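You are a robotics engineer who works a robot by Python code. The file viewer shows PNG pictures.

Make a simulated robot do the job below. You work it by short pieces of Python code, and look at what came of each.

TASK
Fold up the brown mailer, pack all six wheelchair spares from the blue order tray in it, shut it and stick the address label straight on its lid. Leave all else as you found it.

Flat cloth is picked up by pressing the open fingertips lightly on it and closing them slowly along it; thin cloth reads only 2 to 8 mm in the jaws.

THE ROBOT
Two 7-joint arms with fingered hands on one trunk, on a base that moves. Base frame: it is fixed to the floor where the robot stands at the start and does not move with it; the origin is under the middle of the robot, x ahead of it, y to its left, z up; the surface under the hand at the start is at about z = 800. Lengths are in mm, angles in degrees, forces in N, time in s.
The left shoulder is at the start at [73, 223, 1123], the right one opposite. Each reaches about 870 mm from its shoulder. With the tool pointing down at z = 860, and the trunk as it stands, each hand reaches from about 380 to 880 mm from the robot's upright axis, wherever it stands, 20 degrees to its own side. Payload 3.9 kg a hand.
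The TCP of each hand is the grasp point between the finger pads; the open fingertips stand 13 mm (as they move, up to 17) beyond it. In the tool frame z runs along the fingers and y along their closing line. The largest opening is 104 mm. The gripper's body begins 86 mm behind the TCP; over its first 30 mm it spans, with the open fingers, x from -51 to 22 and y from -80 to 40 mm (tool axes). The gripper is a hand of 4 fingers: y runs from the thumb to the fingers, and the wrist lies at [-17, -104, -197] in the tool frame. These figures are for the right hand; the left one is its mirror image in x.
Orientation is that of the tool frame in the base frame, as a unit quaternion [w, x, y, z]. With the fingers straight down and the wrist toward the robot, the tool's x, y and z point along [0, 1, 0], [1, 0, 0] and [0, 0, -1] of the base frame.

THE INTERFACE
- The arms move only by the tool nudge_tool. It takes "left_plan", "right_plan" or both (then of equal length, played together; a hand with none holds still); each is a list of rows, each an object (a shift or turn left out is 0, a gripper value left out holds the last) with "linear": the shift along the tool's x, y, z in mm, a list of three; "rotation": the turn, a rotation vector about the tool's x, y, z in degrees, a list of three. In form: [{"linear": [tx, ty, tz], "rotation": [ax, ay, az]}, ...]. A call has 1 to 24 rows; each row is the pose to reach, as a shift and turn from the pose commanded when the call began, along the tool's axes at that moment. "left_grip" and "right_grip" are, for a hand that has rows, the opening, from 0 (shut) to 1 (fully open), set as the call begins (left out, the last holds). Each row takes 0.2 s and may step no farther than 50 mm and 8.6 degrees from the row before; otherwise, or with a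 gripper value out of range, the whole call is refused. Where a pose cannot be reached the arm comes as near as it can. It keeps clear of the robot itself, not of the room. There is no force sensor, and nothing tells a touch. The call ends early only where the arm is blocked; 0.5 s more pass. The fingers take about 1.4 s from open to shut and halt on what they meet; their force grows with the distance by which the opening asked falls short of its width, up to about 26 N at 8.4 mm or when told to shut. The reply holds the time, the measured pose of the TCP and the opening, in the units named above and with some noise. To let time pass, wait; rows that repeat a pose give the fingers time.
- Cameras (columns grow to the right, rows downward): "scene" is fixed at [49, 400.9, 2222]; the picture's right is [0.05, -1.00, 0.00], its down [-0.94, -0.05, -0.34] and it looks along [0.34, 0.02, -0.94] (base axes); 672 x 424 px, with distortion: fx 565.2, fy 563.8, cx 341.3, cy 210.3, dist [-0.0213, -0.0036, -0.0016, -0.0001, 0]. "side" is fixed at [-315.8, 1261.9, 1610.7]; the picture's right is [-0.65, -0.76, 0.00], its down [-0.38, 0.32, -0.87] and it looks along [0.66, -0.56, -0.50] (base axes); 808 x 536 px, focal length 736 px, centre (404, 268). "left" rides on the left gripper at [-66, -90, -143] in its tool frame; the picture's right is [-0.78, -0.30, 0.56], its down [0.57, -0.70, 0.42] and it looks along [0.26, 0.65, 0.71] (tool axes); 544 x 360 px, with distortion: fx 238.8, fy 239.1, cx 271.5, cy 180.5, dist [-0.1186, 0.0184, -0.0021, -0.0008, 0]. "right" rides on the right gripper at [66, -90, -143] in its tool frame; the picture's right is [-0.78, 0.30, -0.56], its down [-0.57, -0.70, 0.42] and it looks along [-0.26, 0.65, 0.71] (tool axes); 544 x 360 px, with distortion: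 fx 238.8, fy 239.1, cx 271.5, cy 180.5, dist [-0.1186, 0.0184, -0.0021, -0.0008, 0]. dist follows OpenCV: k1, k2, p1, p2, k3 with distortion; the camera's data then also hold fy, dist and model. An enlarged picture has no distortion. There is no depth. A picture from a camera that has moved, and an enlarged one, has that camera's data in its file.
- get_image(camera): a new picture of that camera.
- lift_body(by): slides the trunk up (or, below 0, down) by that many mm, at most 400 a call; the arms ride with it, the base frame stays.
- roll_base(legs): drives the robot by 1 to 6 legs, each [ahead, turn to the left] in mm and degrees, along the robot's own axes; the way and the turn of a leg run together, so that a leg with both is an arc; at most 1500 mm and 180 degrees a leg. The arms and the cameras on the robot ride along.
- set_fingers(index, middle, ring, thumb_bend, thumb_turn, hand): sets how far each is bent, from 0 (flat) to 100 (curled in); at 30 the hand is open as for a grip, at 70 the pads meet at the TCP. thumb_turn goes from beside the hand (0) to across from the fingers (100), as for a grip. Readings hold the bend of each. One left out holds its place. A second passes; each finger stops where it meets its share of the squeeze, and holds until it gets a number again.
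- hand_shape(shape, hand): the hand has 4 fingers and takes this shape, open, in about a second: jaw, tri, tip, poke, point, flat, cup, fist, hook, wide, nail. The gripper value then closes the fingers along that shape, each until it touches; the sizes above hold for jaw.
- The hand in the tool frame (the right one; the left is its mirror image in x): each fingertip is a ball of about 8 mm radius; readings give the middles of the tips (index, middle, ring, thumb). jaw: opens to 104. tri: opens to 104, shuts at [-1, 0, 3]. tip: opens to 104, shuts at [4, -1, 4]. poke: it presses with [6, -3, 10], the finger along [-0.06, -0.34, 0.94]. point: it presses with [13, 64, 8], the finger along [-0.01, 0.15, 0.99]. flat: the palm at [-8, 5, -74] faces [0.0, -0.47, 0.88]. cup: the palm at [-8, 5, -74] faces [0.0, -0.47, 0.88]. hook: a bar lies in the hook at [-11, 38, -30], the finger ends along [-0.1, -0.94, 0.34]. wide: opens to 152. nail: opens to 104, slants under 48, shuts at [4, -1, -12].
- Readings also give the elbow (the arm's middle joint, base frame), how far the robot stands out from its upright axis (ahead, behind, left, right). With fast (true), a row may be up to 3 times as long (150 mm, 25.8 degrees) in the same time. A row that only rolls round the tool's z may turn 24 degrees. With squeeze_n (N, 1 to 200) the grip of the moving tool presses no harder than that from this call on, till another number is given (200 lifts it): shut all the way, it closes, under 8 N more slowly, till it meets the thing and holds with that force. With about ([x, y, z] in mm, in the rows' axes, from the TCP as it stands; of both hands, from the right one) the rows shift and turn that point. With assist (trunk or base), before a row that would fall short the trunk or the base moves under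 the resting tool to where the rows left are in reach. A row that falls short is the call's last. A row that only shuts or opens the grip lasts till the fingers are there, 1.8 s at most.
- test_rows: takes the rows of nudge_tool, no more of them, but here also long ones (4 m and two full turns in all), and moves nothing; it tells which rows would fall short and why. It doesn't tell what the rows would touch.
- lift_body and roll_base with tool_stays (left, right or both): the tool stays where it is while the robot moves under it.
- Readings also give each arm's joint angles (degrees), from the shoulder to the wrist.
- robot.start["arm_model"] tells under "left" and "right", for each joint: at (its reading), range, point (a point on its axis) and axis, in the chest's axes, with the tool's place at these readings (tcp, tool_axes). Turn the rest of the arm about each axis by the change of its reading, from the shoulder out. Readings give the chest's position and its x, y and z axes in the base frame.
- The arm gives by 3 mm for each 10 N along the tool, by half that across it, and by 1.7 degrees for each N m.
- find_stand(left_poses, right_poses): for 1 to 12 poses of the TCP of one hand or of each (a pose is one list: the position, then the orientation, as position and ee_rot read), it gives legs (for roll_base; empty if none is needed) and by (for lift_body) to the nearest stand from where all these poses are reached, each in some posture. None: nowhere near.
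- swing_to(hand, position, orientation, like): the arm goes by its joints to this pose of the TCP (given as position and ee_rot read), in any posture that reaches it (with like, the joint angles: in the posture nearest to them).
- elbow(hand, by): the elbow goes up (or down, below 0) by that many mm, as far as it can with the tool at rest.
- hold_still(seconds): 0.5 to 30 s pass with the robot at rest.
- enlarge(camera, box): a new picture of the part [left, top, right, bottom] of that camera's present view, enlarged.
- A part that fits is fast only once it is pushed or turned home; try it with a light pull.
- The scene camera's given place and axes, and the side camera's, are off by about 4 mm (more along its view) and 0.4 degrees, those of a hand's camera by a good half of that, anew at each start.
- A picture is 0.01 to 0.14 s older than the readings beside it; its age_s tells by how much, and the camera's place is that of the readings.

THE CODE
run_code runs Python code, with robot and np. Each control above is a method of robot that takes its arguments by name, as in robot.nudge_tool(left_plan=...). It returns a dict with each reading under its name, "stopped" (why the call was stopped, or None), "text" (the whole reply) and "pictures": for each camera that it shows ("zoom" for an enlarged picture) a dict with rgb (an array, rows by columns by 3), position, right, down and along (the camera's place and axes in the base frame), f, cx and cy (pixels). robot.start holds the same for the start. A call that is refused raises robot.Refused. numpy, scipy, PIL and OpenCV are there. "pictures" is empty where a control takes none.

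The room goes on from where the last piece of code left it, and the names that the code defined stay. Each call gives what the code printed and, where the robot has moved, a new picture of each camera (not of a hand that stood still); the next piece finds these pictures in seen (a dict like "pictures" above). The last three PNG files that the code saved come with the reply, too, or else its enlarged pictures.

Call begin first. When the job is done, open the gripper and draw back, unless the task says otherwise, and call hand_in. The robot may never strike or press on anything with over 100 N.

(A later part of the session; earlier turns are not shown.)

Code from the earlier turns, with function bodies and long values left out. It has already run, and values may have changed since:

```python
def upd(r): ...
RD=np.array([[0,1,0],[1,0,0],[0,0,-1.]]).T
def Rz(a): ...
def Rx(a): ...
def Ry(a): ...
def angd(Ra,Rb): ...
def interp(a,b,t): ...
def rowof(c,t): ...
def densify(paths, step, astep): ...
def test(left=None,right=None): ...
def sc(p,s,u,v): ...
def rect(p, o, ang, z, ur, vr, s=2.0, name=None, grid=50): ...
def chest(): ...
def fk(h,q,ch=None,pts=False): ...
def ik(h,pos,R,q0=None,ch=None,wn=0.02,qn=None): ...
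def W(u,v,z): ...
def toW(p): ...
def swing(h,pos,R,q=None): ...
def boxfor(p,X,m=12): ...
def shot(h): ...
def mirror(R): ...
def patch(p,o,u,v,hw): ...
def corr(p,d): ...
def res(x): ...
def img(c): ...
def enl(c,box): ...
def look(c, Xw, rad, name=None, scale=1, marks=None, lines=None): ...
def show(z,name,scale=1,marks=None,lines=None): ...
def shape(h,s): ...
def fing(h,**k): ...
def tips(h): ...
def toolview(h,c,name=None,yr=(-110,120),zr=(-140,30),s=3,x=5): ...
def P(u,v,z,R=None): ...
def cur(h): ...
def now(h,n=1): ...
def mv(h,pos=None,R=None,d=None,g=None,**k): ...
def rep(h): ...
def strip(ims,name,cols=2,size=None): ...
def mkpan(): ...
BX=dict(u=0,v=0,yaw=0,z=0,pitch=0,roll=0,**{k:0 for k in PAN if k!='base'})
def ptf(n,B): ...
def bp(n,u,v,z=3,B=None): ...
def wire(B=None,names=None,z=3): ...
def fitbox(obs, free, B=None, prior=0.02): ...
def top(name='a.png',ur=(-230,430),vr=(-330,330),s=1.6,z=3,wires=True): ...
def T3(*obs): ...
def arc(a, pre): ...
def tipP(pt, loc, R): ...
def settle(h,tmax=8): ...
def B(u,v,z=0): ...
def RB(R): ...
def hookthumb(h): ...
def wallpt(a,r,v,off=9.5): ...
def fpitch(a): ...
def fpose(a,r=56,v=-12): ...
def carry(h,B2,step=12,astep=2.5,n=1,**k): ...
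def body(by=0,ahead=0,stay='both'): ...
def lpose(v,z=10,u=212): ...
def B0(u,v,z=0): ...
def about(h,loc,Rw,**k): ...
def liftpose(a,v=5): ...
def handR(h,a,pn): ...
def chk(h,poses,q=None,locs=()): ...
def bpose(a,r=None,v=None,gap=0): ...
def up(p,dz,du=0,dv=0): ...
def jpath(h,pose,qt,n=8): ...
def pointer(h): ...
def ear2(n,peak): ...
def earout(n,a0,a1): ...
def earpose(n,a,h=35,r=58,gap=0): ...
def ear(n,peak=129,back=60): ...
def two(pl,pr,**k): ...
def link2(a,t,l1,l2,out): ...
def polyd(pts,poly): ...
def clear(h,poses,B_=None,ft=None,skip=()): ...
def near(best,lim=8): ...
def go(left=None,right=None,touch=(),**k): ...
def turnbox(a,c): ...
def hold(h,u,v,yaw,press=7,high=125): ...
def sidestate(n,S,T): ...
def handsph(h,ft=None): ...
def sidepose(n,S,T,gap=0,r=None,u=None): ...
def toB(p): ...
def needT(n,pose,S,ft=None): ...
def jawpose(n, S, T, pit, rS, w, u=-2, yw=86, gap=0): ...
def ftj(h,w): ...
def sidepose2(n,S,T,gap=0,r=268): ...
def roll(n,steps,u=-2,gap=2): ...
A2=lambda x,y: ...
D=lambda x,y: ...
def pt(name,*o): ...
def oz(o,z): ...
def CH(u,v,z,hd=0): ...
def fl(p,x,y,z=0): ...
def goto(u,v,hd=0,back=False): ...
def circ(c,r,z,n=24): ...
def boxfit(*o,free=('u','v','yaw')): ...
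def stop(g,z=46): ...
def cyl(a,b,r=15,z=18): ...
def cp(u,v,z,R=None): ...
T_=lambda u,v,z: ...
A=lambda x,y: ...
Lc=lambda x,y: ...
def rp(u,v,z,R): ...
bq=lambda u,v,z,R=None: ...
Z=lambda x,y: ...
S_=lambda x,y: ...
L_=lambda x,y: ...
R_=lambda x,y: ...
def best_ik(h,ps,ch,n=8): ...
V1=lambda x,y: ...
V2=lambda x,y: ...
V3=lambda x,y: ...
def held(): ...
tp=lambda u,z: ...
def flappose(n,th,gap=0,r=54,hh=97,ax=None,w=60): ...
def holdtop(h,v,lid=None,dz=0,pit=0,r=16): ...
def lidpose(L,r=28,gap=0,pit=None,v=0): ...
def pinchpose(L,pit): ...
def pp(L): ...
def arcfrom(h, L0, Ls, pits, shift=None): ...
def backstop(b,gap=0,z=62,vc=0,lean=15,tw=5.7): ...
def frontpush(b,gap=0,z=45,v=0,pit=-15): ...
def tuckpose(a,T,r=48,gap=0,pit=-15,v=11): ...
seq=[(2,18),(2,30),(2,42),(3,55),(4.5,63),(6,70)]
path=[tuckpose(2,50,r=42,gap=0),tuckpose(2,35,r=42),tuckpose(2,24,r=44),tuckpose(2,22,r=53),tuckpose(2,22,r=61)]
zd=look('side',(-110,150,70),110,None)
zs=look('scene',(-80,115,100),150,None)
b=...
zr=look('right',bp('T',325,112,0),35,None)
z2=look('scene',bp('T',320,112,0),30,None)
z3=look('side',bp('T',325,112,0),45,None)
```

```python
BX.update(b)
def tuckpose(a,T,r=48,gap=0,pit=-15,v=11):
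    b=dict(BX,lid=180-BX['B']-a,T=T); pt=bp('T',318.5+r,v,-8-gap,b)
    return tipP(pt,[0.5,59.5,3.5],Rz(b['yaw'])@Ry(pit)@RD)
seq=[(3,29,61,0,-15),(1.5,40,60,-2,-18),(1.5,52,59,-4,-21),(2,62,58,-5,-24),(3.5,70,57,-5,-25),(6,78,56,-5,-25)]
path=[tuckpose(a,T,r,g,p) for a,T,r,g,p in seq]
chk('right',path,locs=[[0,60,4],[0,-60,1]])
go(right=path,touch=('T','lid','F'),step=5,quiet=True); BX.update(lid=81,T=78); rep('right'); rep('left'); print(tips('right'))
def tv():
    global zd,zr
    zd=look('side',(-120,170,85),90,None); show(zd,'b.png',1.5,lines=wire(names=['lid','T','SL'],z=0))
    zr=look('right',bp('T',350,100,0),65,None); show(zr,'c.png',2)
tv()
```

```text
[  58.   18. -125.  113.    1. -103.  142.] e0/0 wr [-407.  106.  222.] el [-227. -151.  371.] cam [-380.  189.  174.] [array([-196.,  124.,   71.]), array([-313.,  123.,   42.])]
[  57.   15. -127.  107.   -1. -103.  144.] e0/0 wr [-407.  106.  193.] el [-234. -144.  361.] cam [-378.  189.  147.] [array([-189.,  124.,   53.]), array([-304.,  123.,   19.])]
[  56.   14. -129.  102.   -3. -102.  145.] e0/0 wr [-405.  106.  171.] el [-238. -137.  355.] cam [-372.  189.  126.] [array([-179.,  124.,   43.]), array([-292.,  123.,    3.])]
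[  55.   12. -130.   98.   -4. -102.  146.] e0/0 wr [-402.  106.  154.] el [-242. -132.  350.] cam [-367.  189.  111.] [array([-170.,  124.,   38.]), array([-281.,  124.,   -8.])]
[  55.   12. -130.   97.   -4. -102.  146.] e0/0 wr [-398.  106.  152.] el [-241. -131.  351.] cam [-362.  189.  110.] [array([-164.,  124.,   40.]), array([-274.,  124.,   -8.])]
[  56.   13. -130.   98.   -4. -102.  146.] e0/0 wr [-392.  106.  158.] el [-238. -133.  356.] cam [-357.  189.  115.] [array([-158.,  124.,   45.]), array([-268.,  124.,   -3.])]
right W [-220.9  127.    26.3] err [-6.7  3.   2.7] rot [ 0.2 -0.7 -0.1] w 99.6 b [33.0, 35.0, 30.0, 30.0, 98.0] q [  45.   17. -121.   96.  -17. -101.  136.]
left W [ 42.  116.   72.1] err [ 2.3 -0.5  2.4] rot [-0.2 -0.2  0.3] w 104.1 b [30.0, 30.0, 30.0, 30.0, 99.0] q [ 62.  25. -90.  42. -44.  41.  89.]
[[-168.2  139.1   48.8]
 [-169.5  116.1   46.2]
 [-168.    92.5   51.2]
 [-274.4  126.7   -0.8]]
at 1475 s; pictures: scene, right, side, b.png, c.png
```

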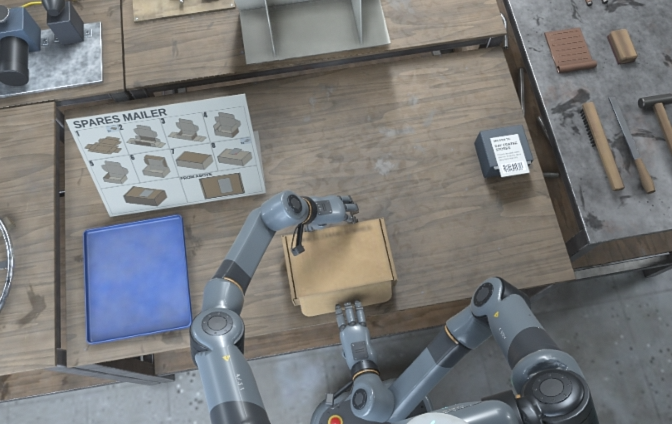

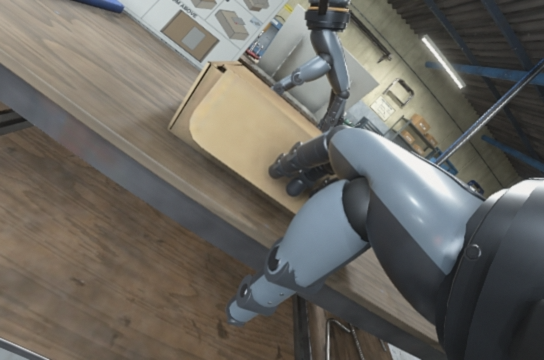

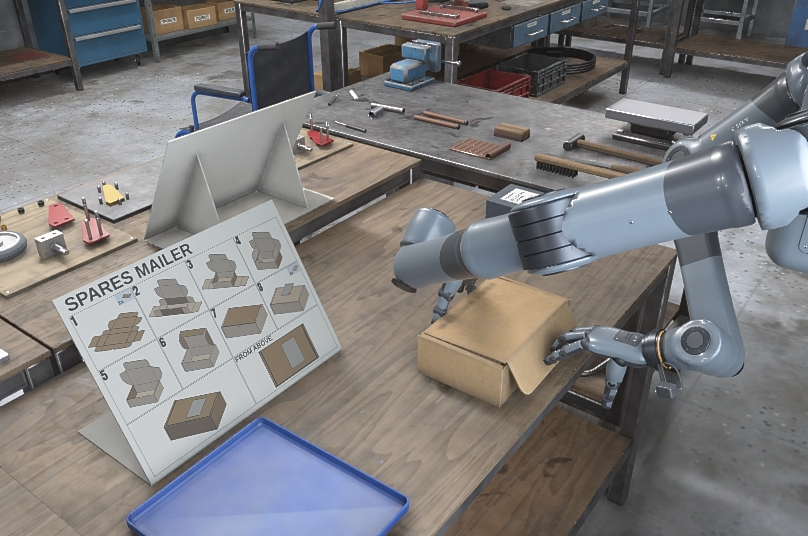

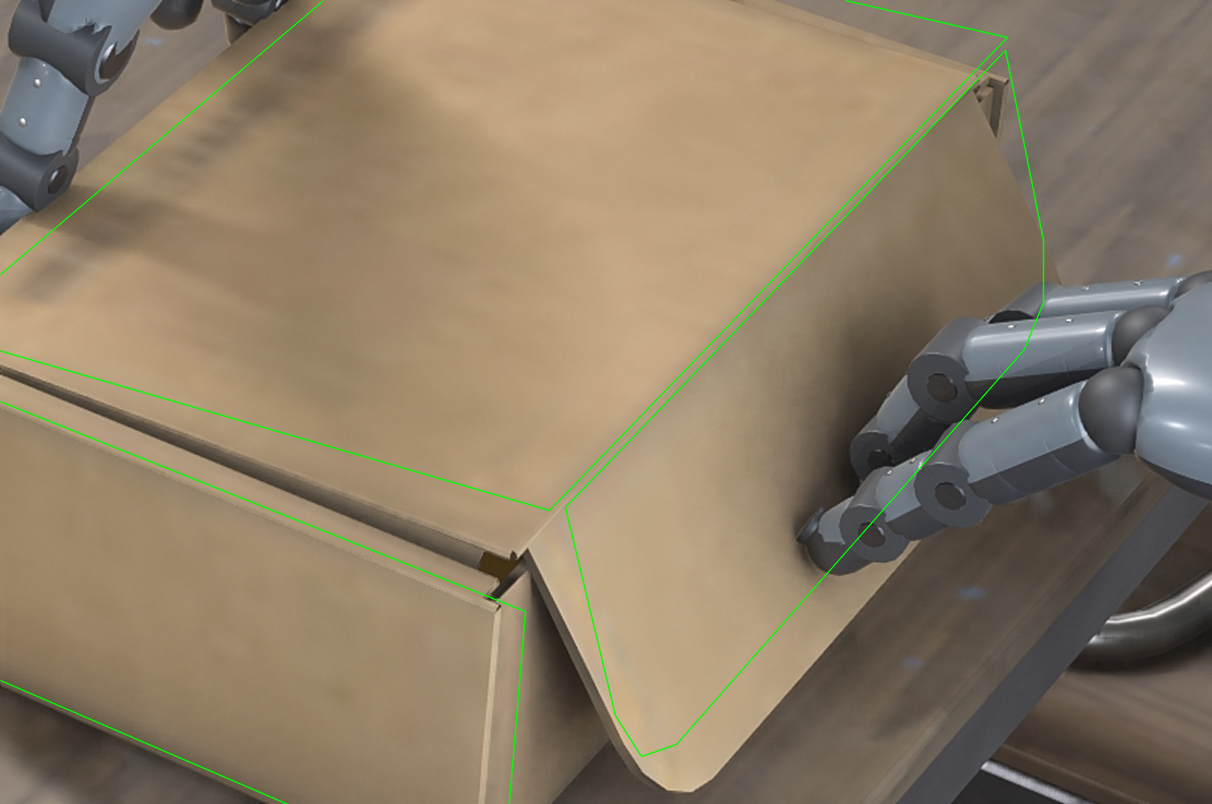

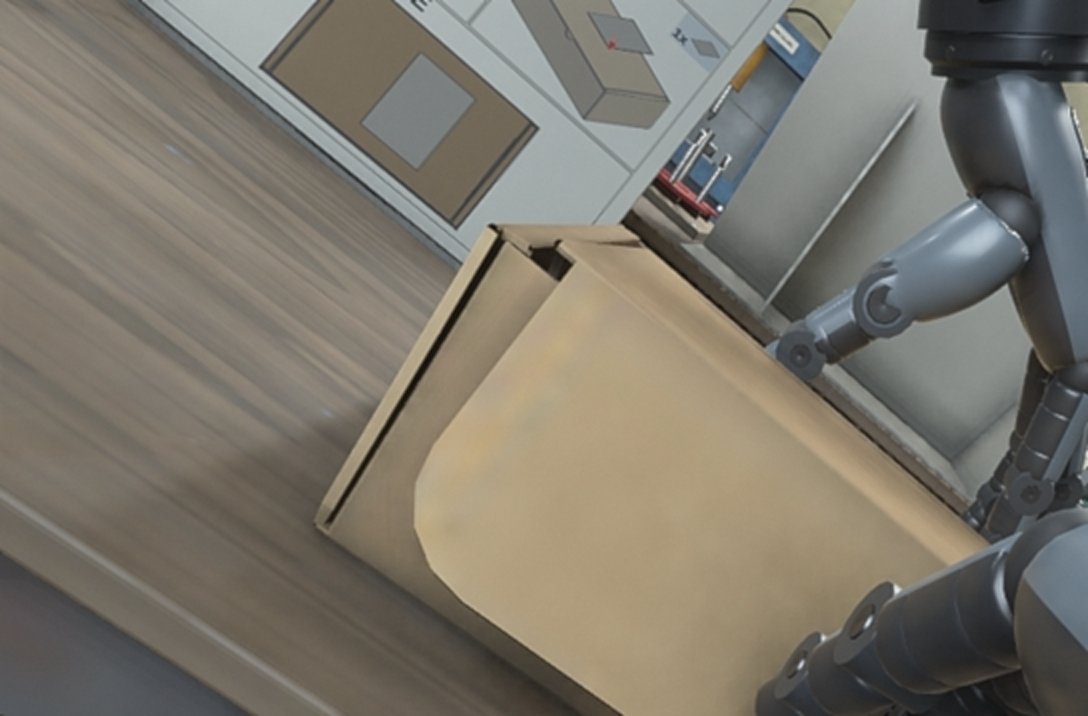

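```python
mv('right',d=[0,0,9],touch='all',step=4); mv('right',d=[1,0,9],touch='all',step=4); rep('right'); rep('left'); print(tips('right'))
BX.update(u=-53,lid=80,T=70); tv()
```

```text
right W [-216.9  122.6   40.8] err [-3.7 -1.3 -0.8] rot [ 0.2 -0.3 -0.2] w 103.8 b [30.0, 28.0, 30.0, 29.0, 98.0] q [  46.   19. -120.  100.  -17. -102.  134.]
left W [ 43.8 116.7  71.7] err [4.1 0.2 2. ] rot [-0.3 -0.1  0. ] w 96.0 b [30.0, 30.0, 30.0, 35.0, 97.0] q [ 62.  25. -90.  42. -44.  41.  88.]
[[-162.4  134.    63.4]
 [-158.9  111.3   64.3]
 [-163.9   88.1   65.3]
 [-270.7  122.4   14.1]]
at 1478 s; pictures: scene, right, left, side, b.png, c.png
```

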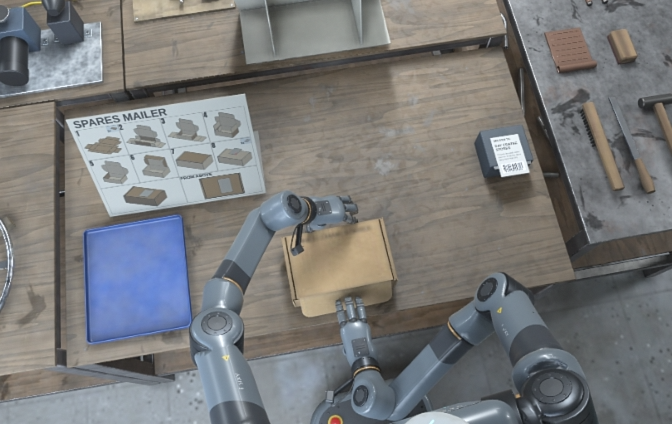

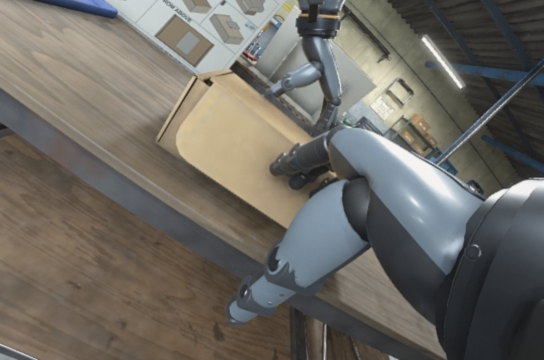

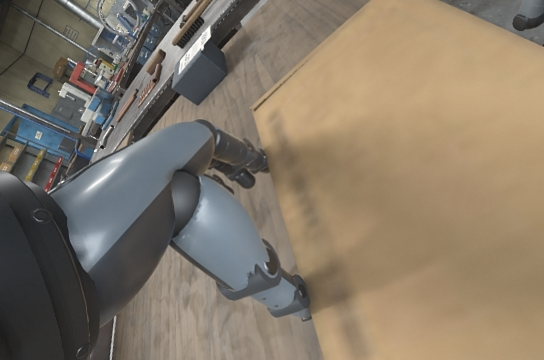

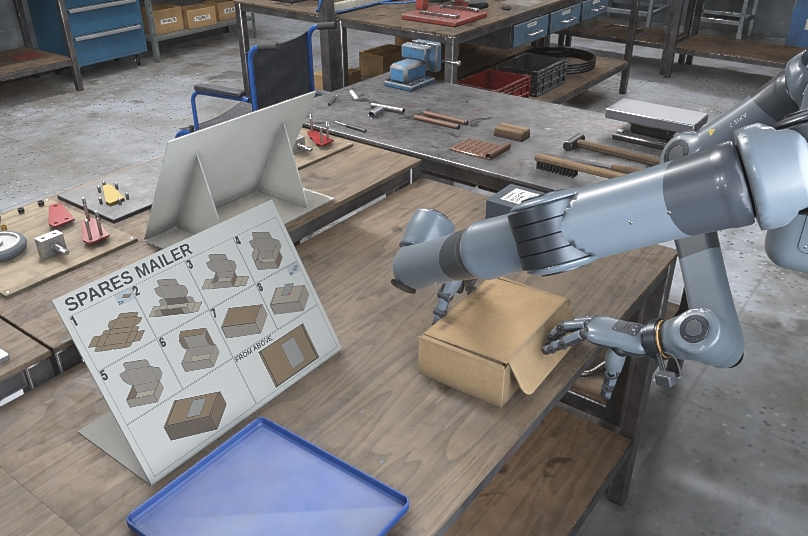

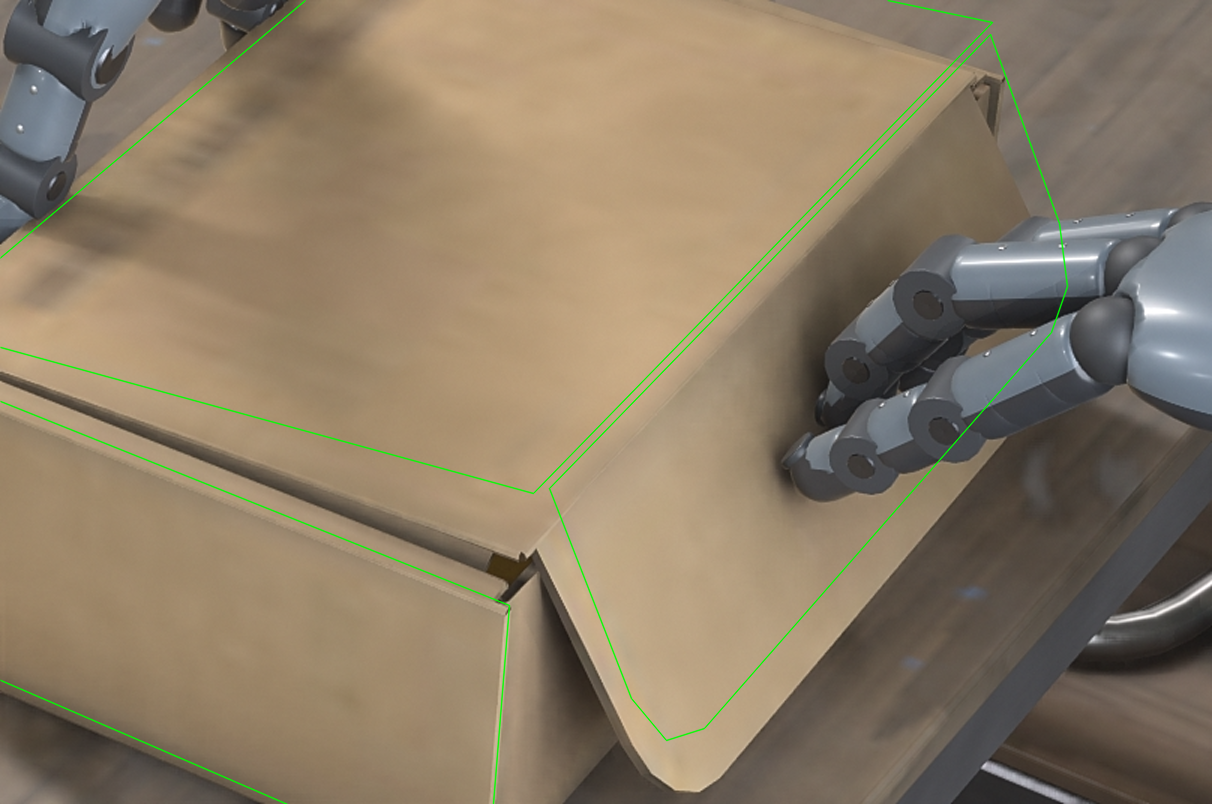

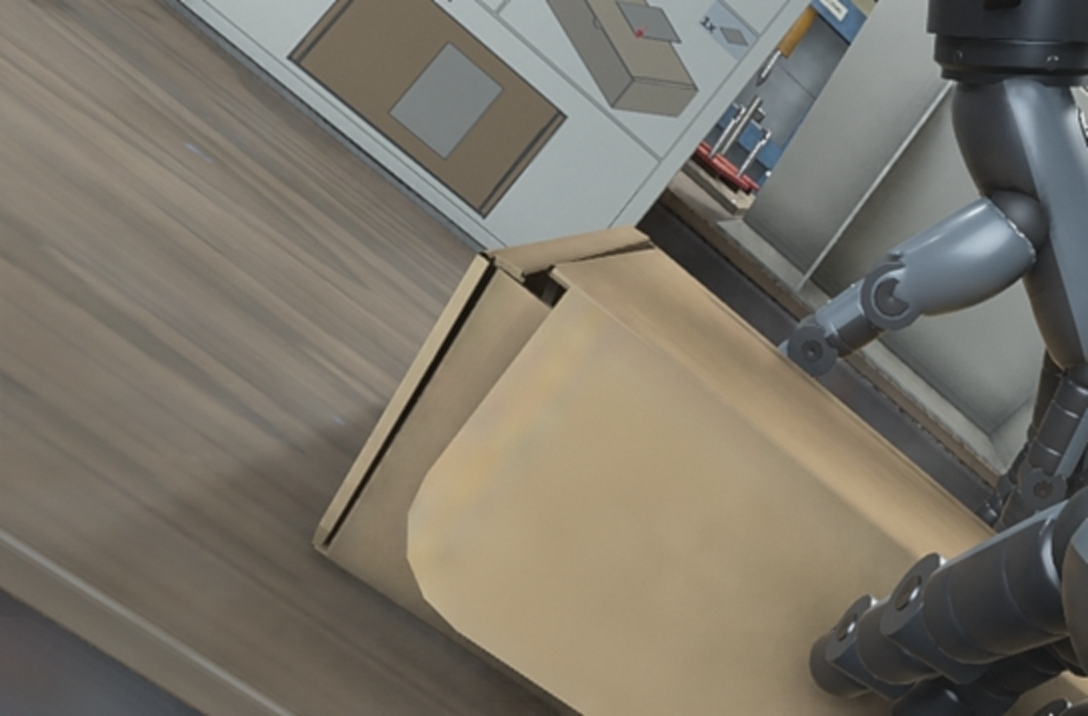

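```python
BX.update(u=-56.5,lid=85,T=56)
def edgepose(a,T,h=10,gap=0,pit=0,v=11):
    b=dict(BX,lid=180-BX['B']-a,T=T); pt=bp('T',389.5,v,0,b)+Rz(b['yaw'])@np.array([-8-gap,0,-h])
    return tipP(pt,[0.5,59.5,3.5],Rz(b['yaw'])@Ry(pit)@RD)
path=[tuckpose(2,54,40,0,-20),tuckpose(2,51,50,0,-10),tuckpose(2,52,61,0,0),tuckpose(2,55,70,-2,0),edgepose(2,56,0,-4),edgepose(2,57,9,-6)]
chk('right',path,locs=[[0,60,4],[0,-60,1]])
go(right=path[:4],touch=('T','lid','F'),step=5,quiet=True); rep('right'); print(tips('right')); tv()
```

```text
[  47.   21. -118.  104.  -14. -100.  132.] e0/0 wr [-392.  106.  193.] el [-262. -182.  333.] cam [-361.  189.  147.] [array([-169.,  124.,   60.]), array([-283.,  124.,   22.])]
[  47.   25. -114.  110.   -7.  -96.  128.] e0/0 wr [-374.  106.  223.] el [-256. -198.  343.] cam [-351.  189.  173.] [array([-177.,  124.,   54.]), array([-296.,  123.,   37.])]
[  48.   28. -109.  114.    2.  -90.  124.] e0/0 wr [-348.  106.  246.] el [-251. -211.  351.] cam [-334.  189.  192.] [array([-184.,  124.,   45.]), array([-304.,  123.,   48.])]
[  47.   27. -110.  112.    2.  -89.  125.] e0/0 wr [-350.  106.  235.] el [-254. -208.  348.] cam [-336.  189.  182.] [array([-185.,  124.,   35.]), array([-305.,  123.,   38.])]
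[  47.   27. -110.  111.    2.  -89.  125.] e0/0 wr [-349.  106.  230.] el [-255. -208.  346.] cam [-335.  189.  176.] [array([-184.,  124.,   29.]), array([-304.,  123.,   32.])]
[  47.   26. -111.  109.    1.  -87.  125.] e0/0 wr [-346.  106.  220.] el [-256. -206.  344.] cam [-332.  189.  167.] [array([-181.,  124.,   20.]), array([-301.,  123.,   23.])]
right W [-247.   124.4   37.7] err [-1.7  0.7 -0.8] rot [ 0.3 -0.4 -0.1] w 103.4 b [30.0, 30.0, 30.0, 29.0, 98.0] q [  47.   27. -110.  112.    1.  -89.  124.]
[[-188.1  136.    35.2]
 [-186.7  114.1   34.1]
 [-188.5   90.1   37.5]
 [-307.   124.    36.1]]
at 1484 s; pictures: scene, right, left, side, b.png, c.png
```

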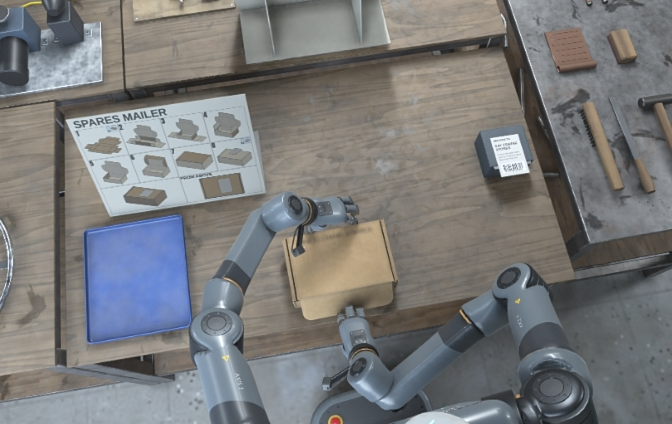

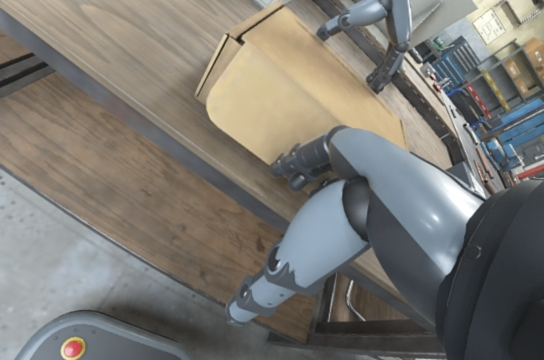

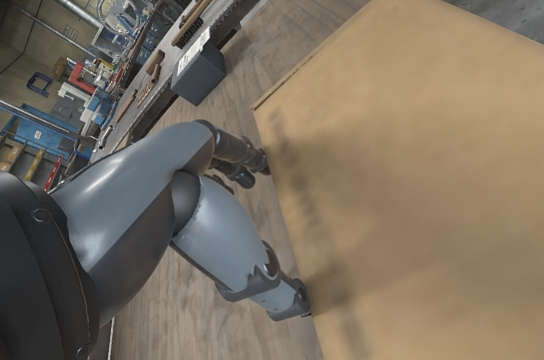

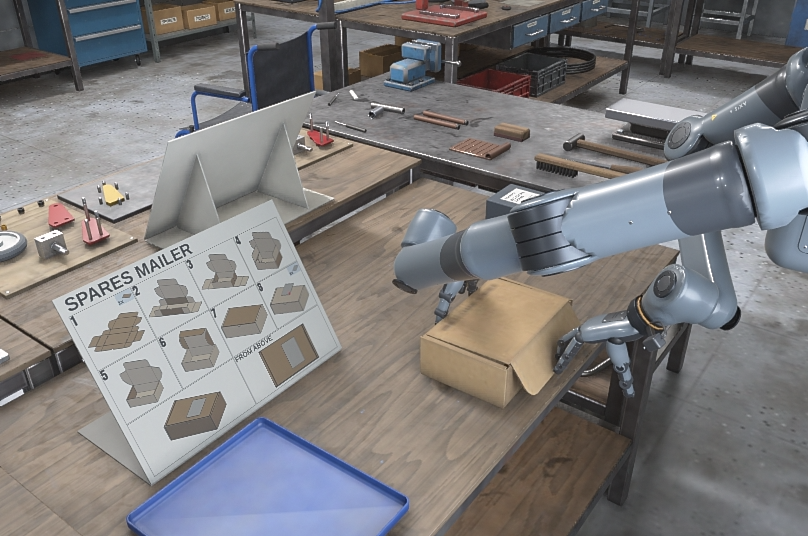

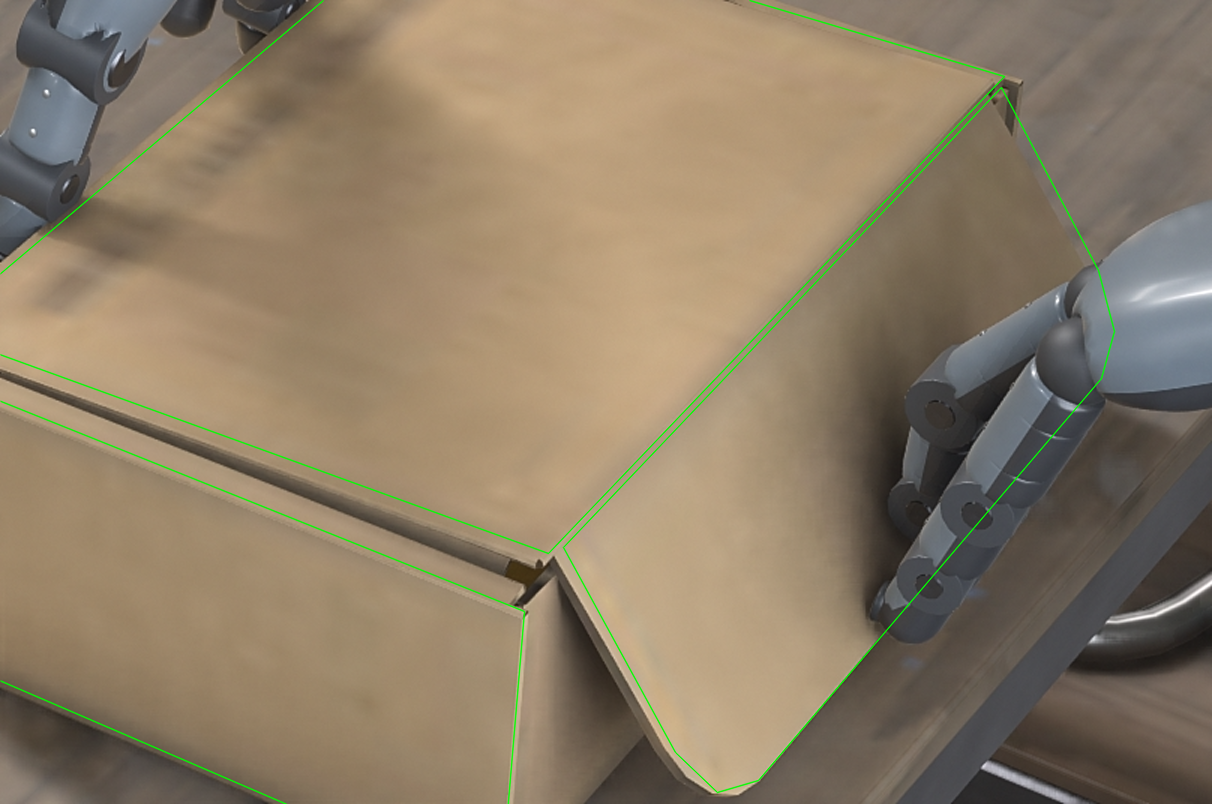

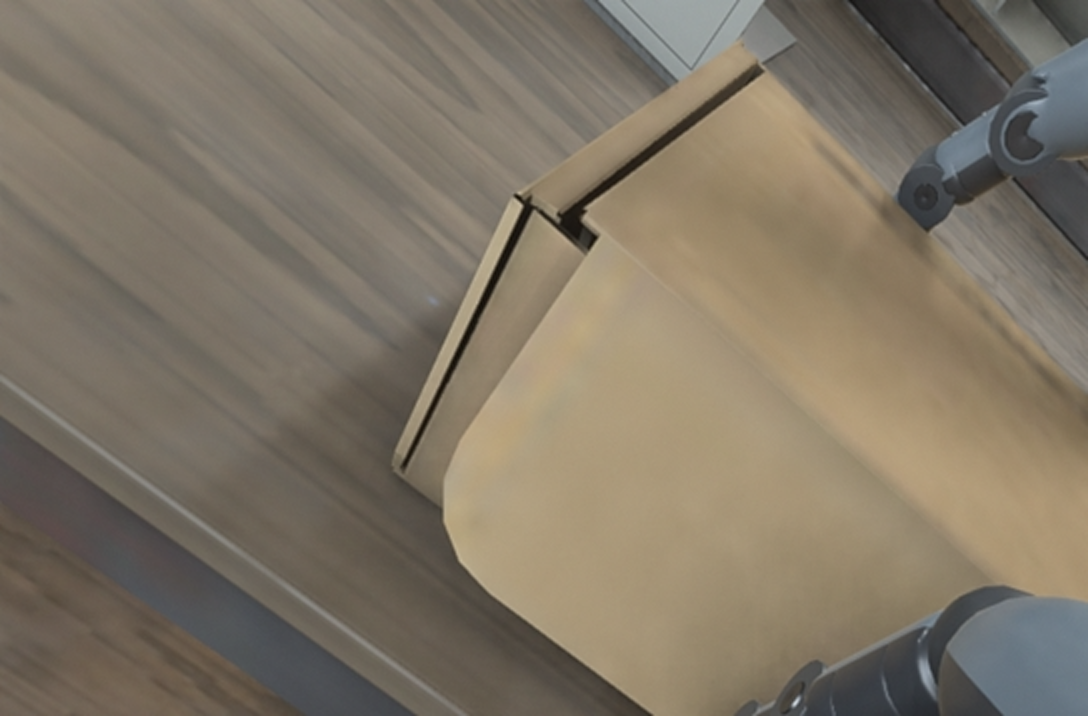

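```python
go(right=[edgepose(2,56,0,-4),edgepose(2,57,10,-6)],touch=('T','lid','F'),step=4,quiet=True); rep('right'); print(tips('right'))
z0=look('side',(-150,150,50),70,'a.png',1.5)
go(right=[edgepose(4,63,10,-6),edgepose(6,68,10,-6),edgepose(9,74,10,-6),edgepose(12,79,10,-6)],touch=('T','lid','F'),step=4,quiet=True); rep('right'); rep('left'); print(tips('right'))
BX.update(lid=75,T=79); tv()
```

```text
right W [-245.7  124.6   24.8] err [-4.6  0.9  2.2] rot [ 0.  -0.4 -0.1] w 101.3 b [31.0, 31.0, 30.0, 29.0, 98.0] q [  46.   26. -111.  109.    1.  -88.  126.]
[[-186.8  136.2   22.3]
 [-186.6  114.    21.4]
 [-187.2   90.3   24.8]
 [-305.7  124.2   23.2]]
right W [-228.2  124.7   42.3] err [-3.3  0.9 -0.2] rot [0.1 0.2 0.1] w 101.6 b [31.0, 30.0, 30.0, 29.0, 98.0] q [  48.   28. -108.  112.    3.  -87.  123.]
left W [ 40.3 115.9  70.6] err [ 0.6 -0.6  0.9] rot [0.1 0.  0.2] w 89.5 b [36.0, 30.0, 30.0, 40.0, 98.0] q [ 62.  25. -90.  43. -45.  40.  89.]
[[-169.3  136.5   39.2]
 [-167.9  114.6   38.2]
 [-169.6   90.6   41.6]
 [-288.2  124.1   41.3]]
at 1493 s; pictures: scene, right, side, a.png, b.png, c.png
```

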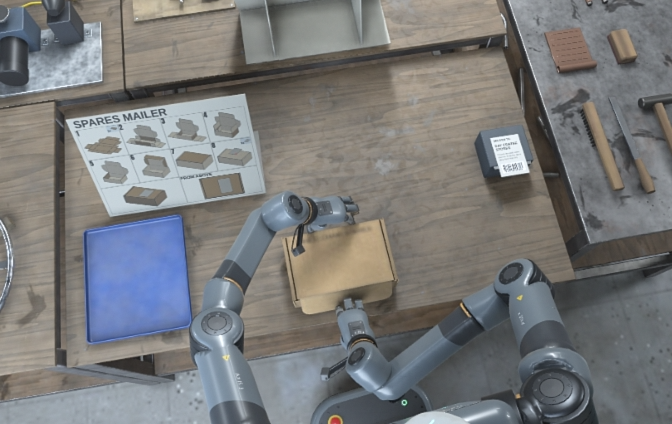

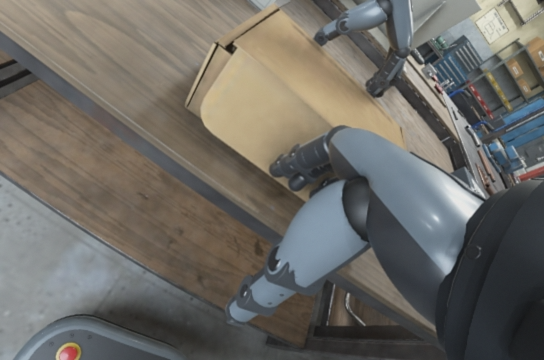

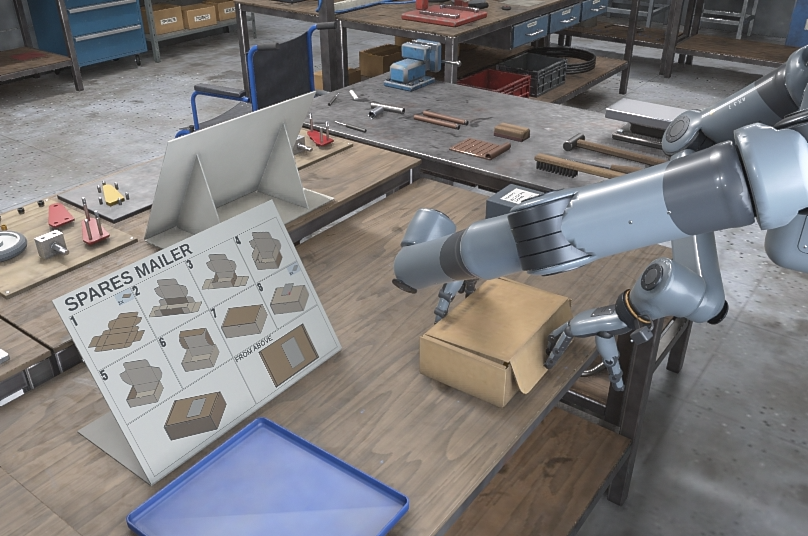

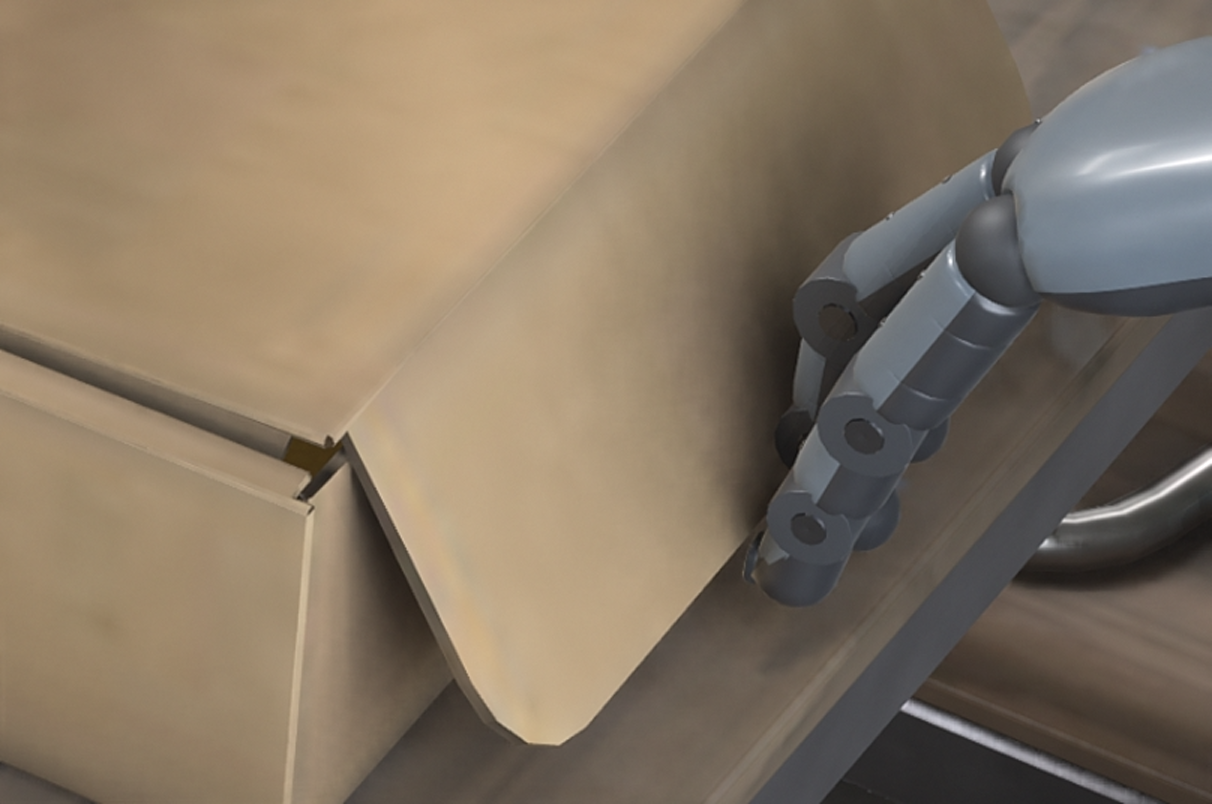

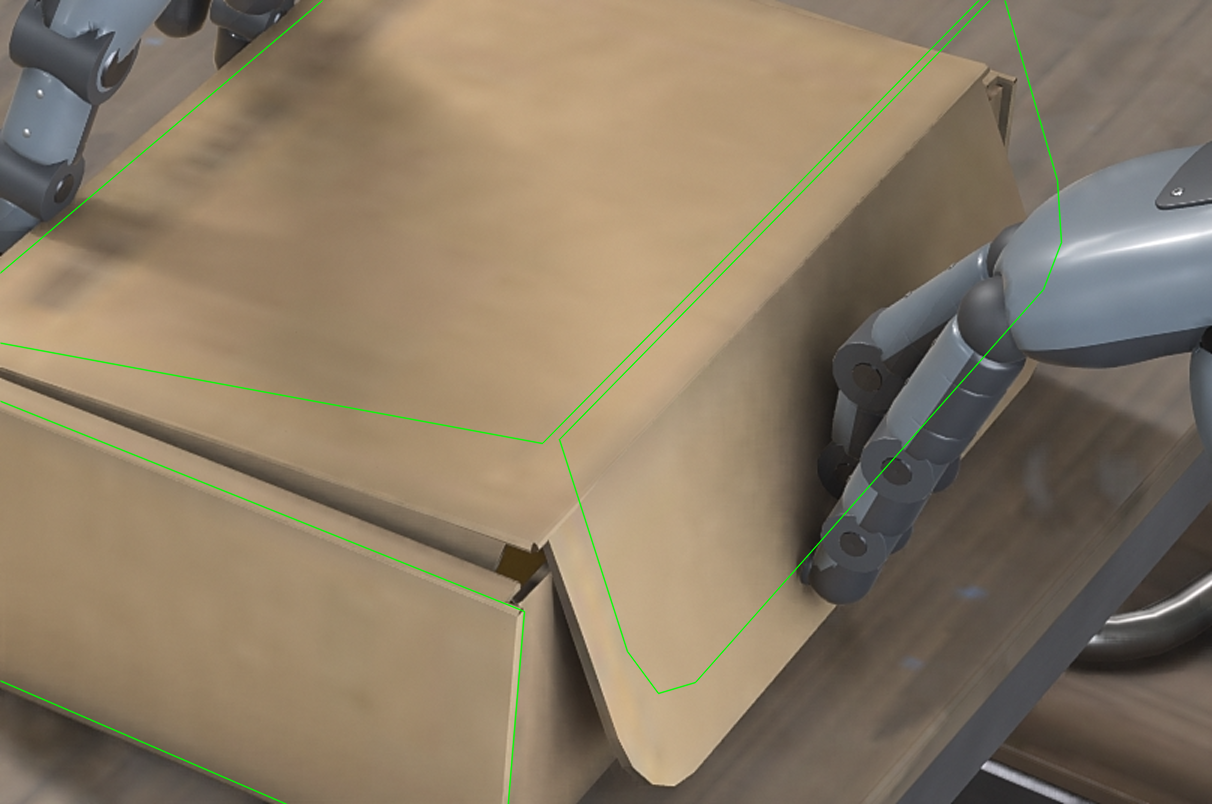

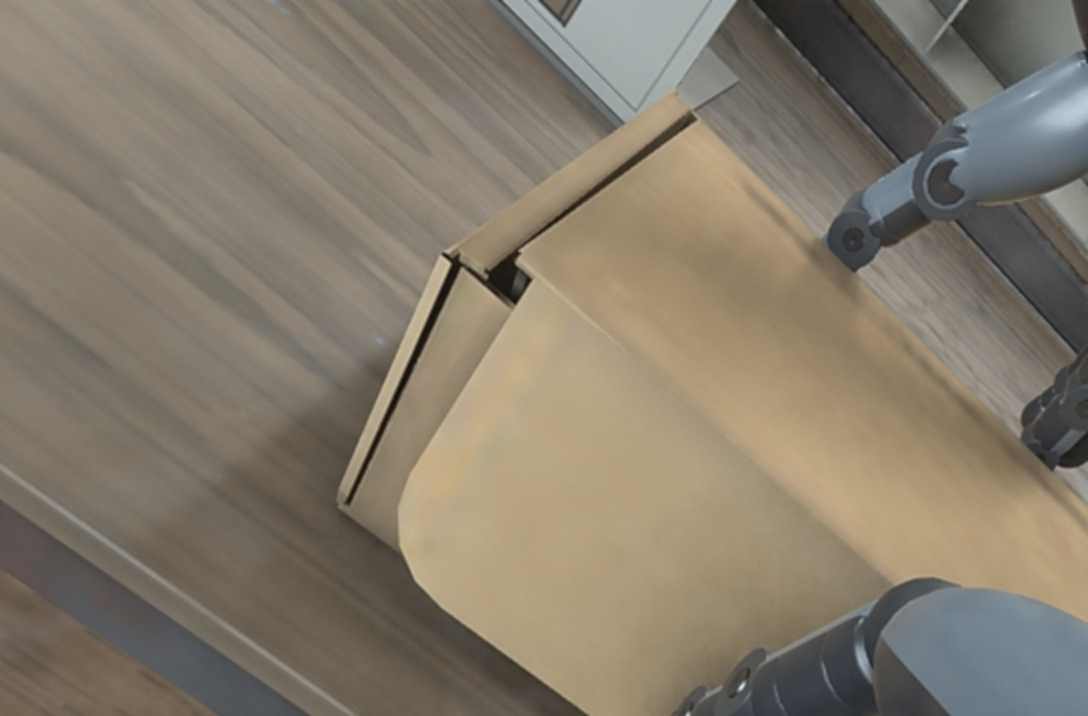

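```python
path=[tuckpose(3.5,66,62,-4,-8),tuckpose(3.5,67,69,-5,-15),tuckpose(4.5,73,68,-6,-15),tuckpose(6.5,79,67,-7,-15),tuckpose(9,84,66,-7,-15),tuckpose(12,88,65,-7,-15)]
print([toW(p[0]+p[1]@np.array([0,60,4.])).round() for p in path])
go(right=path,touch=('T','lid','F'),step=4,quiet=True); rep('right'); rep('left'); print(tips('right'))
BX.update(lid=75,T=88); tv()
```

```text
[array([-170.,  124.,   38.]), array([-172.,  124.,   30.]), array([-165.,  124.,   31.]), array([-159.,  124.,   35.]), array([-155.,  124.,   42.]), array([-152.,  124.,   51.])]
right W [-215.9  125.7   38.8] err [-5.   1.7 -0.5] rot [-0.1 -0.1  0.2] w 100.4 b [32.0, 30.0, 30.0, 30.0, 98.0] q [  47.   23. -115.  105.  -10.  -95.  130.]
left W [ 43.  116.9  70.7] err [3.3 0.4 1. ] rot [-0.3 -0.2  0.3] w 89.8 b [30.0, 30.0, 30.0, 40.0, 98.0] q [ 62.  25. -90.  43. -44.  41.  89.]
[[-158.5  138.1   52.3]
 [-157.1  115.8   50.6]
 [-157.    91.3   53.8]
 [-273.5  124.9   22.1]]
at 1500 s; pictures: scene, right, side, b.png, c.png
```

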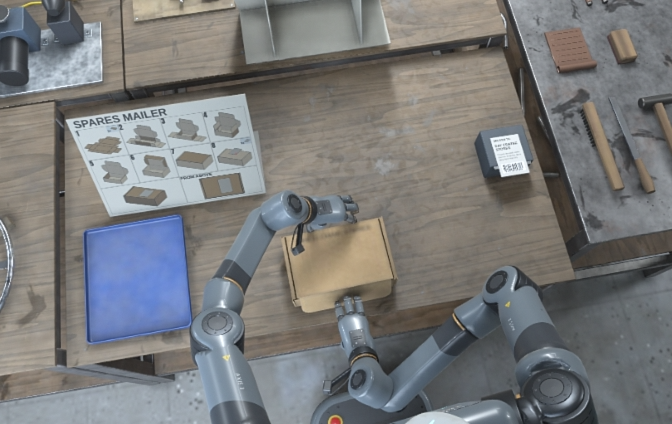

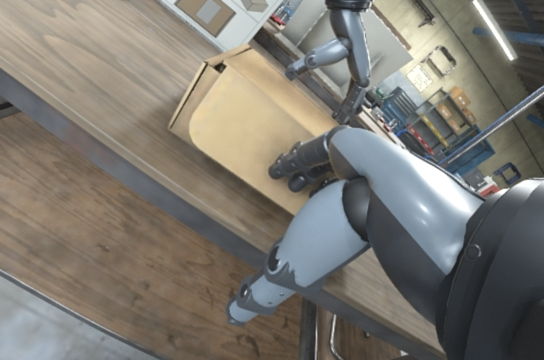

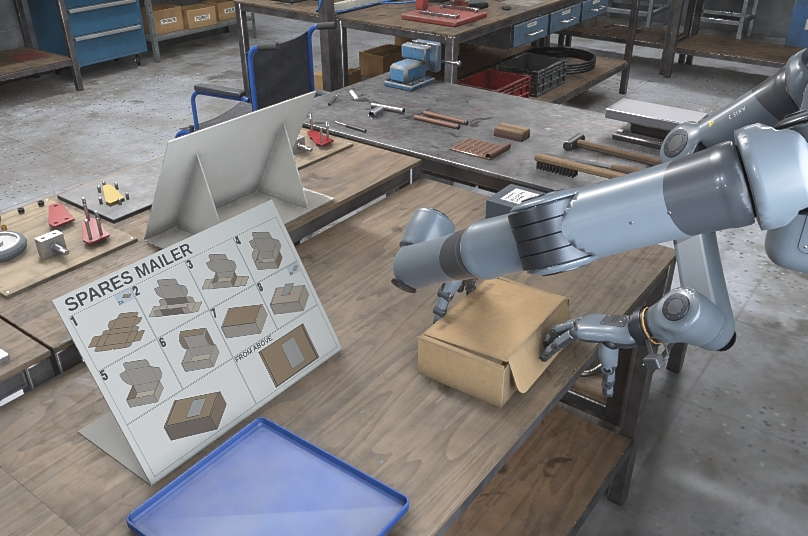

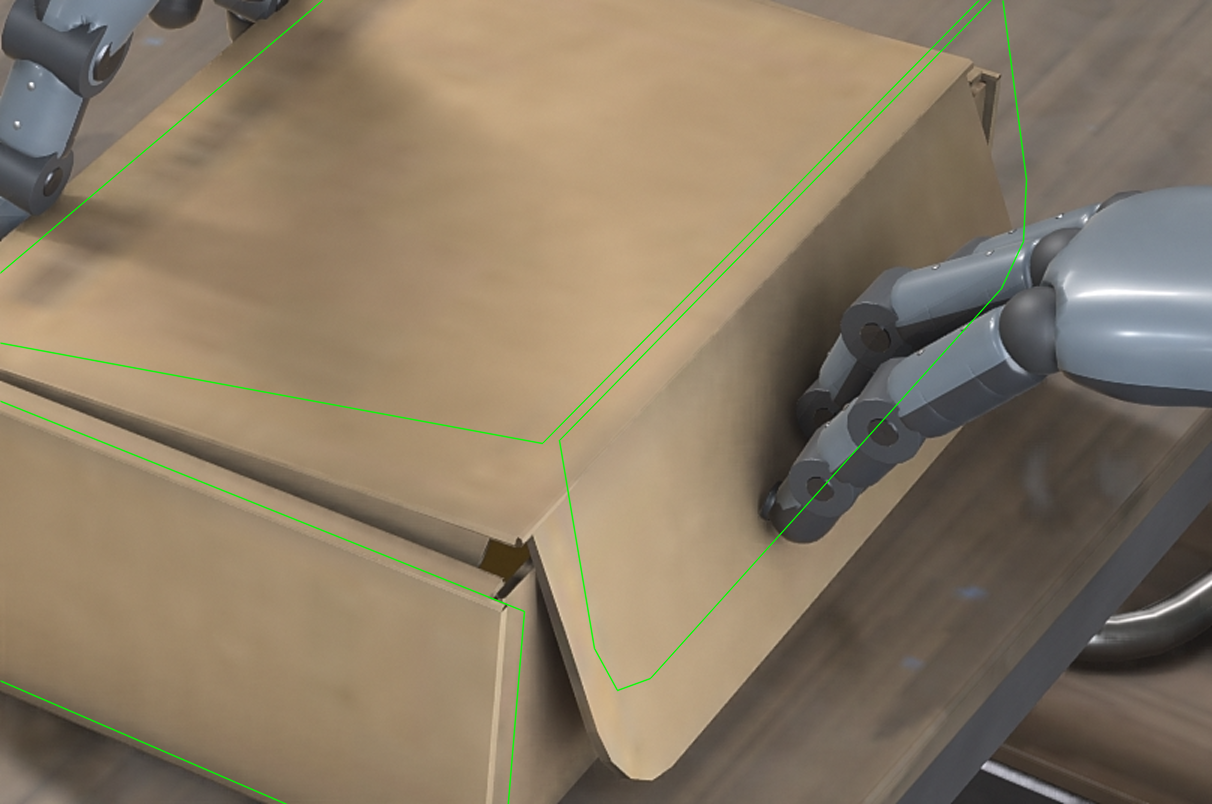

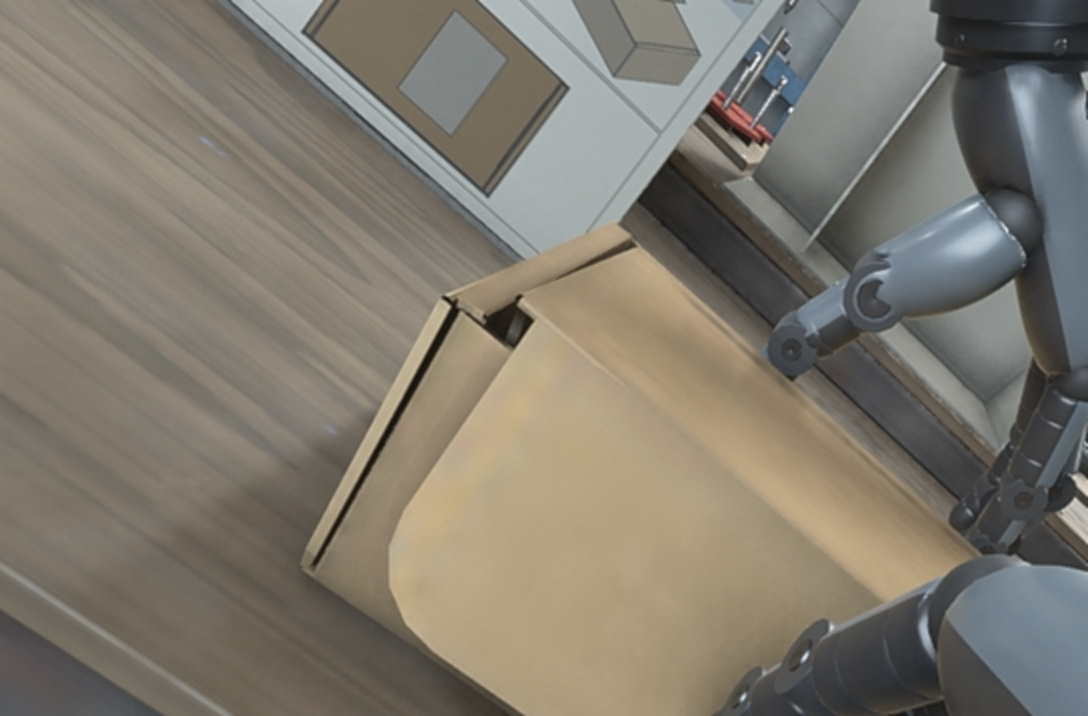

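```python
path=[tuckpose(4,68,50,0,-15),tuckpose(3,55,52,0,-15),tuckpose(6,46,52,0,-15),tuckpose(15,43,52,0,-15),tuckpose(26,40,52,0,-15),tuckpose(34,36,52,10,-15)]
go(right=path,touch=('T','lid','F'),step=8,quiet=True); upd(robot.hold_still(seconds=1)); rep('right'); rep('left')
BX.update(lid=57,T=39,u=-55)
zd=look('side',(-100,170,120),120,None); show(zd,'b.png',1.5,lines=wire(names=['lid','T','SL'],z=0))
zs=look('scene',(-80,115,100),150,None); show(zs,'a.png',2,lines=wire(names=['T','SL','SR'],z=0))
```

```text
right W [-221.7  124.9  174.2] err [ 0.1  1.  -0.7] rot [-0.2 -0.  -0. ] w 102.6 b [33.0, 30.0, 30.0, 29.0, 98.0] q [  53.   29. -106.  128.   -5. -110.  120.]
left W [ 40.2 116.5  70.4] err [0.5 0.1 0.7] rot [0.2 0.  0.2] w 103.8 b [30.0, 30.0, 30.0, 30.0, 98.0] q [ 62.  25. -90.  43. -45.  40.  89.]
at 1508 s; pictures: scene, right, left, side, b.png, a.png
```

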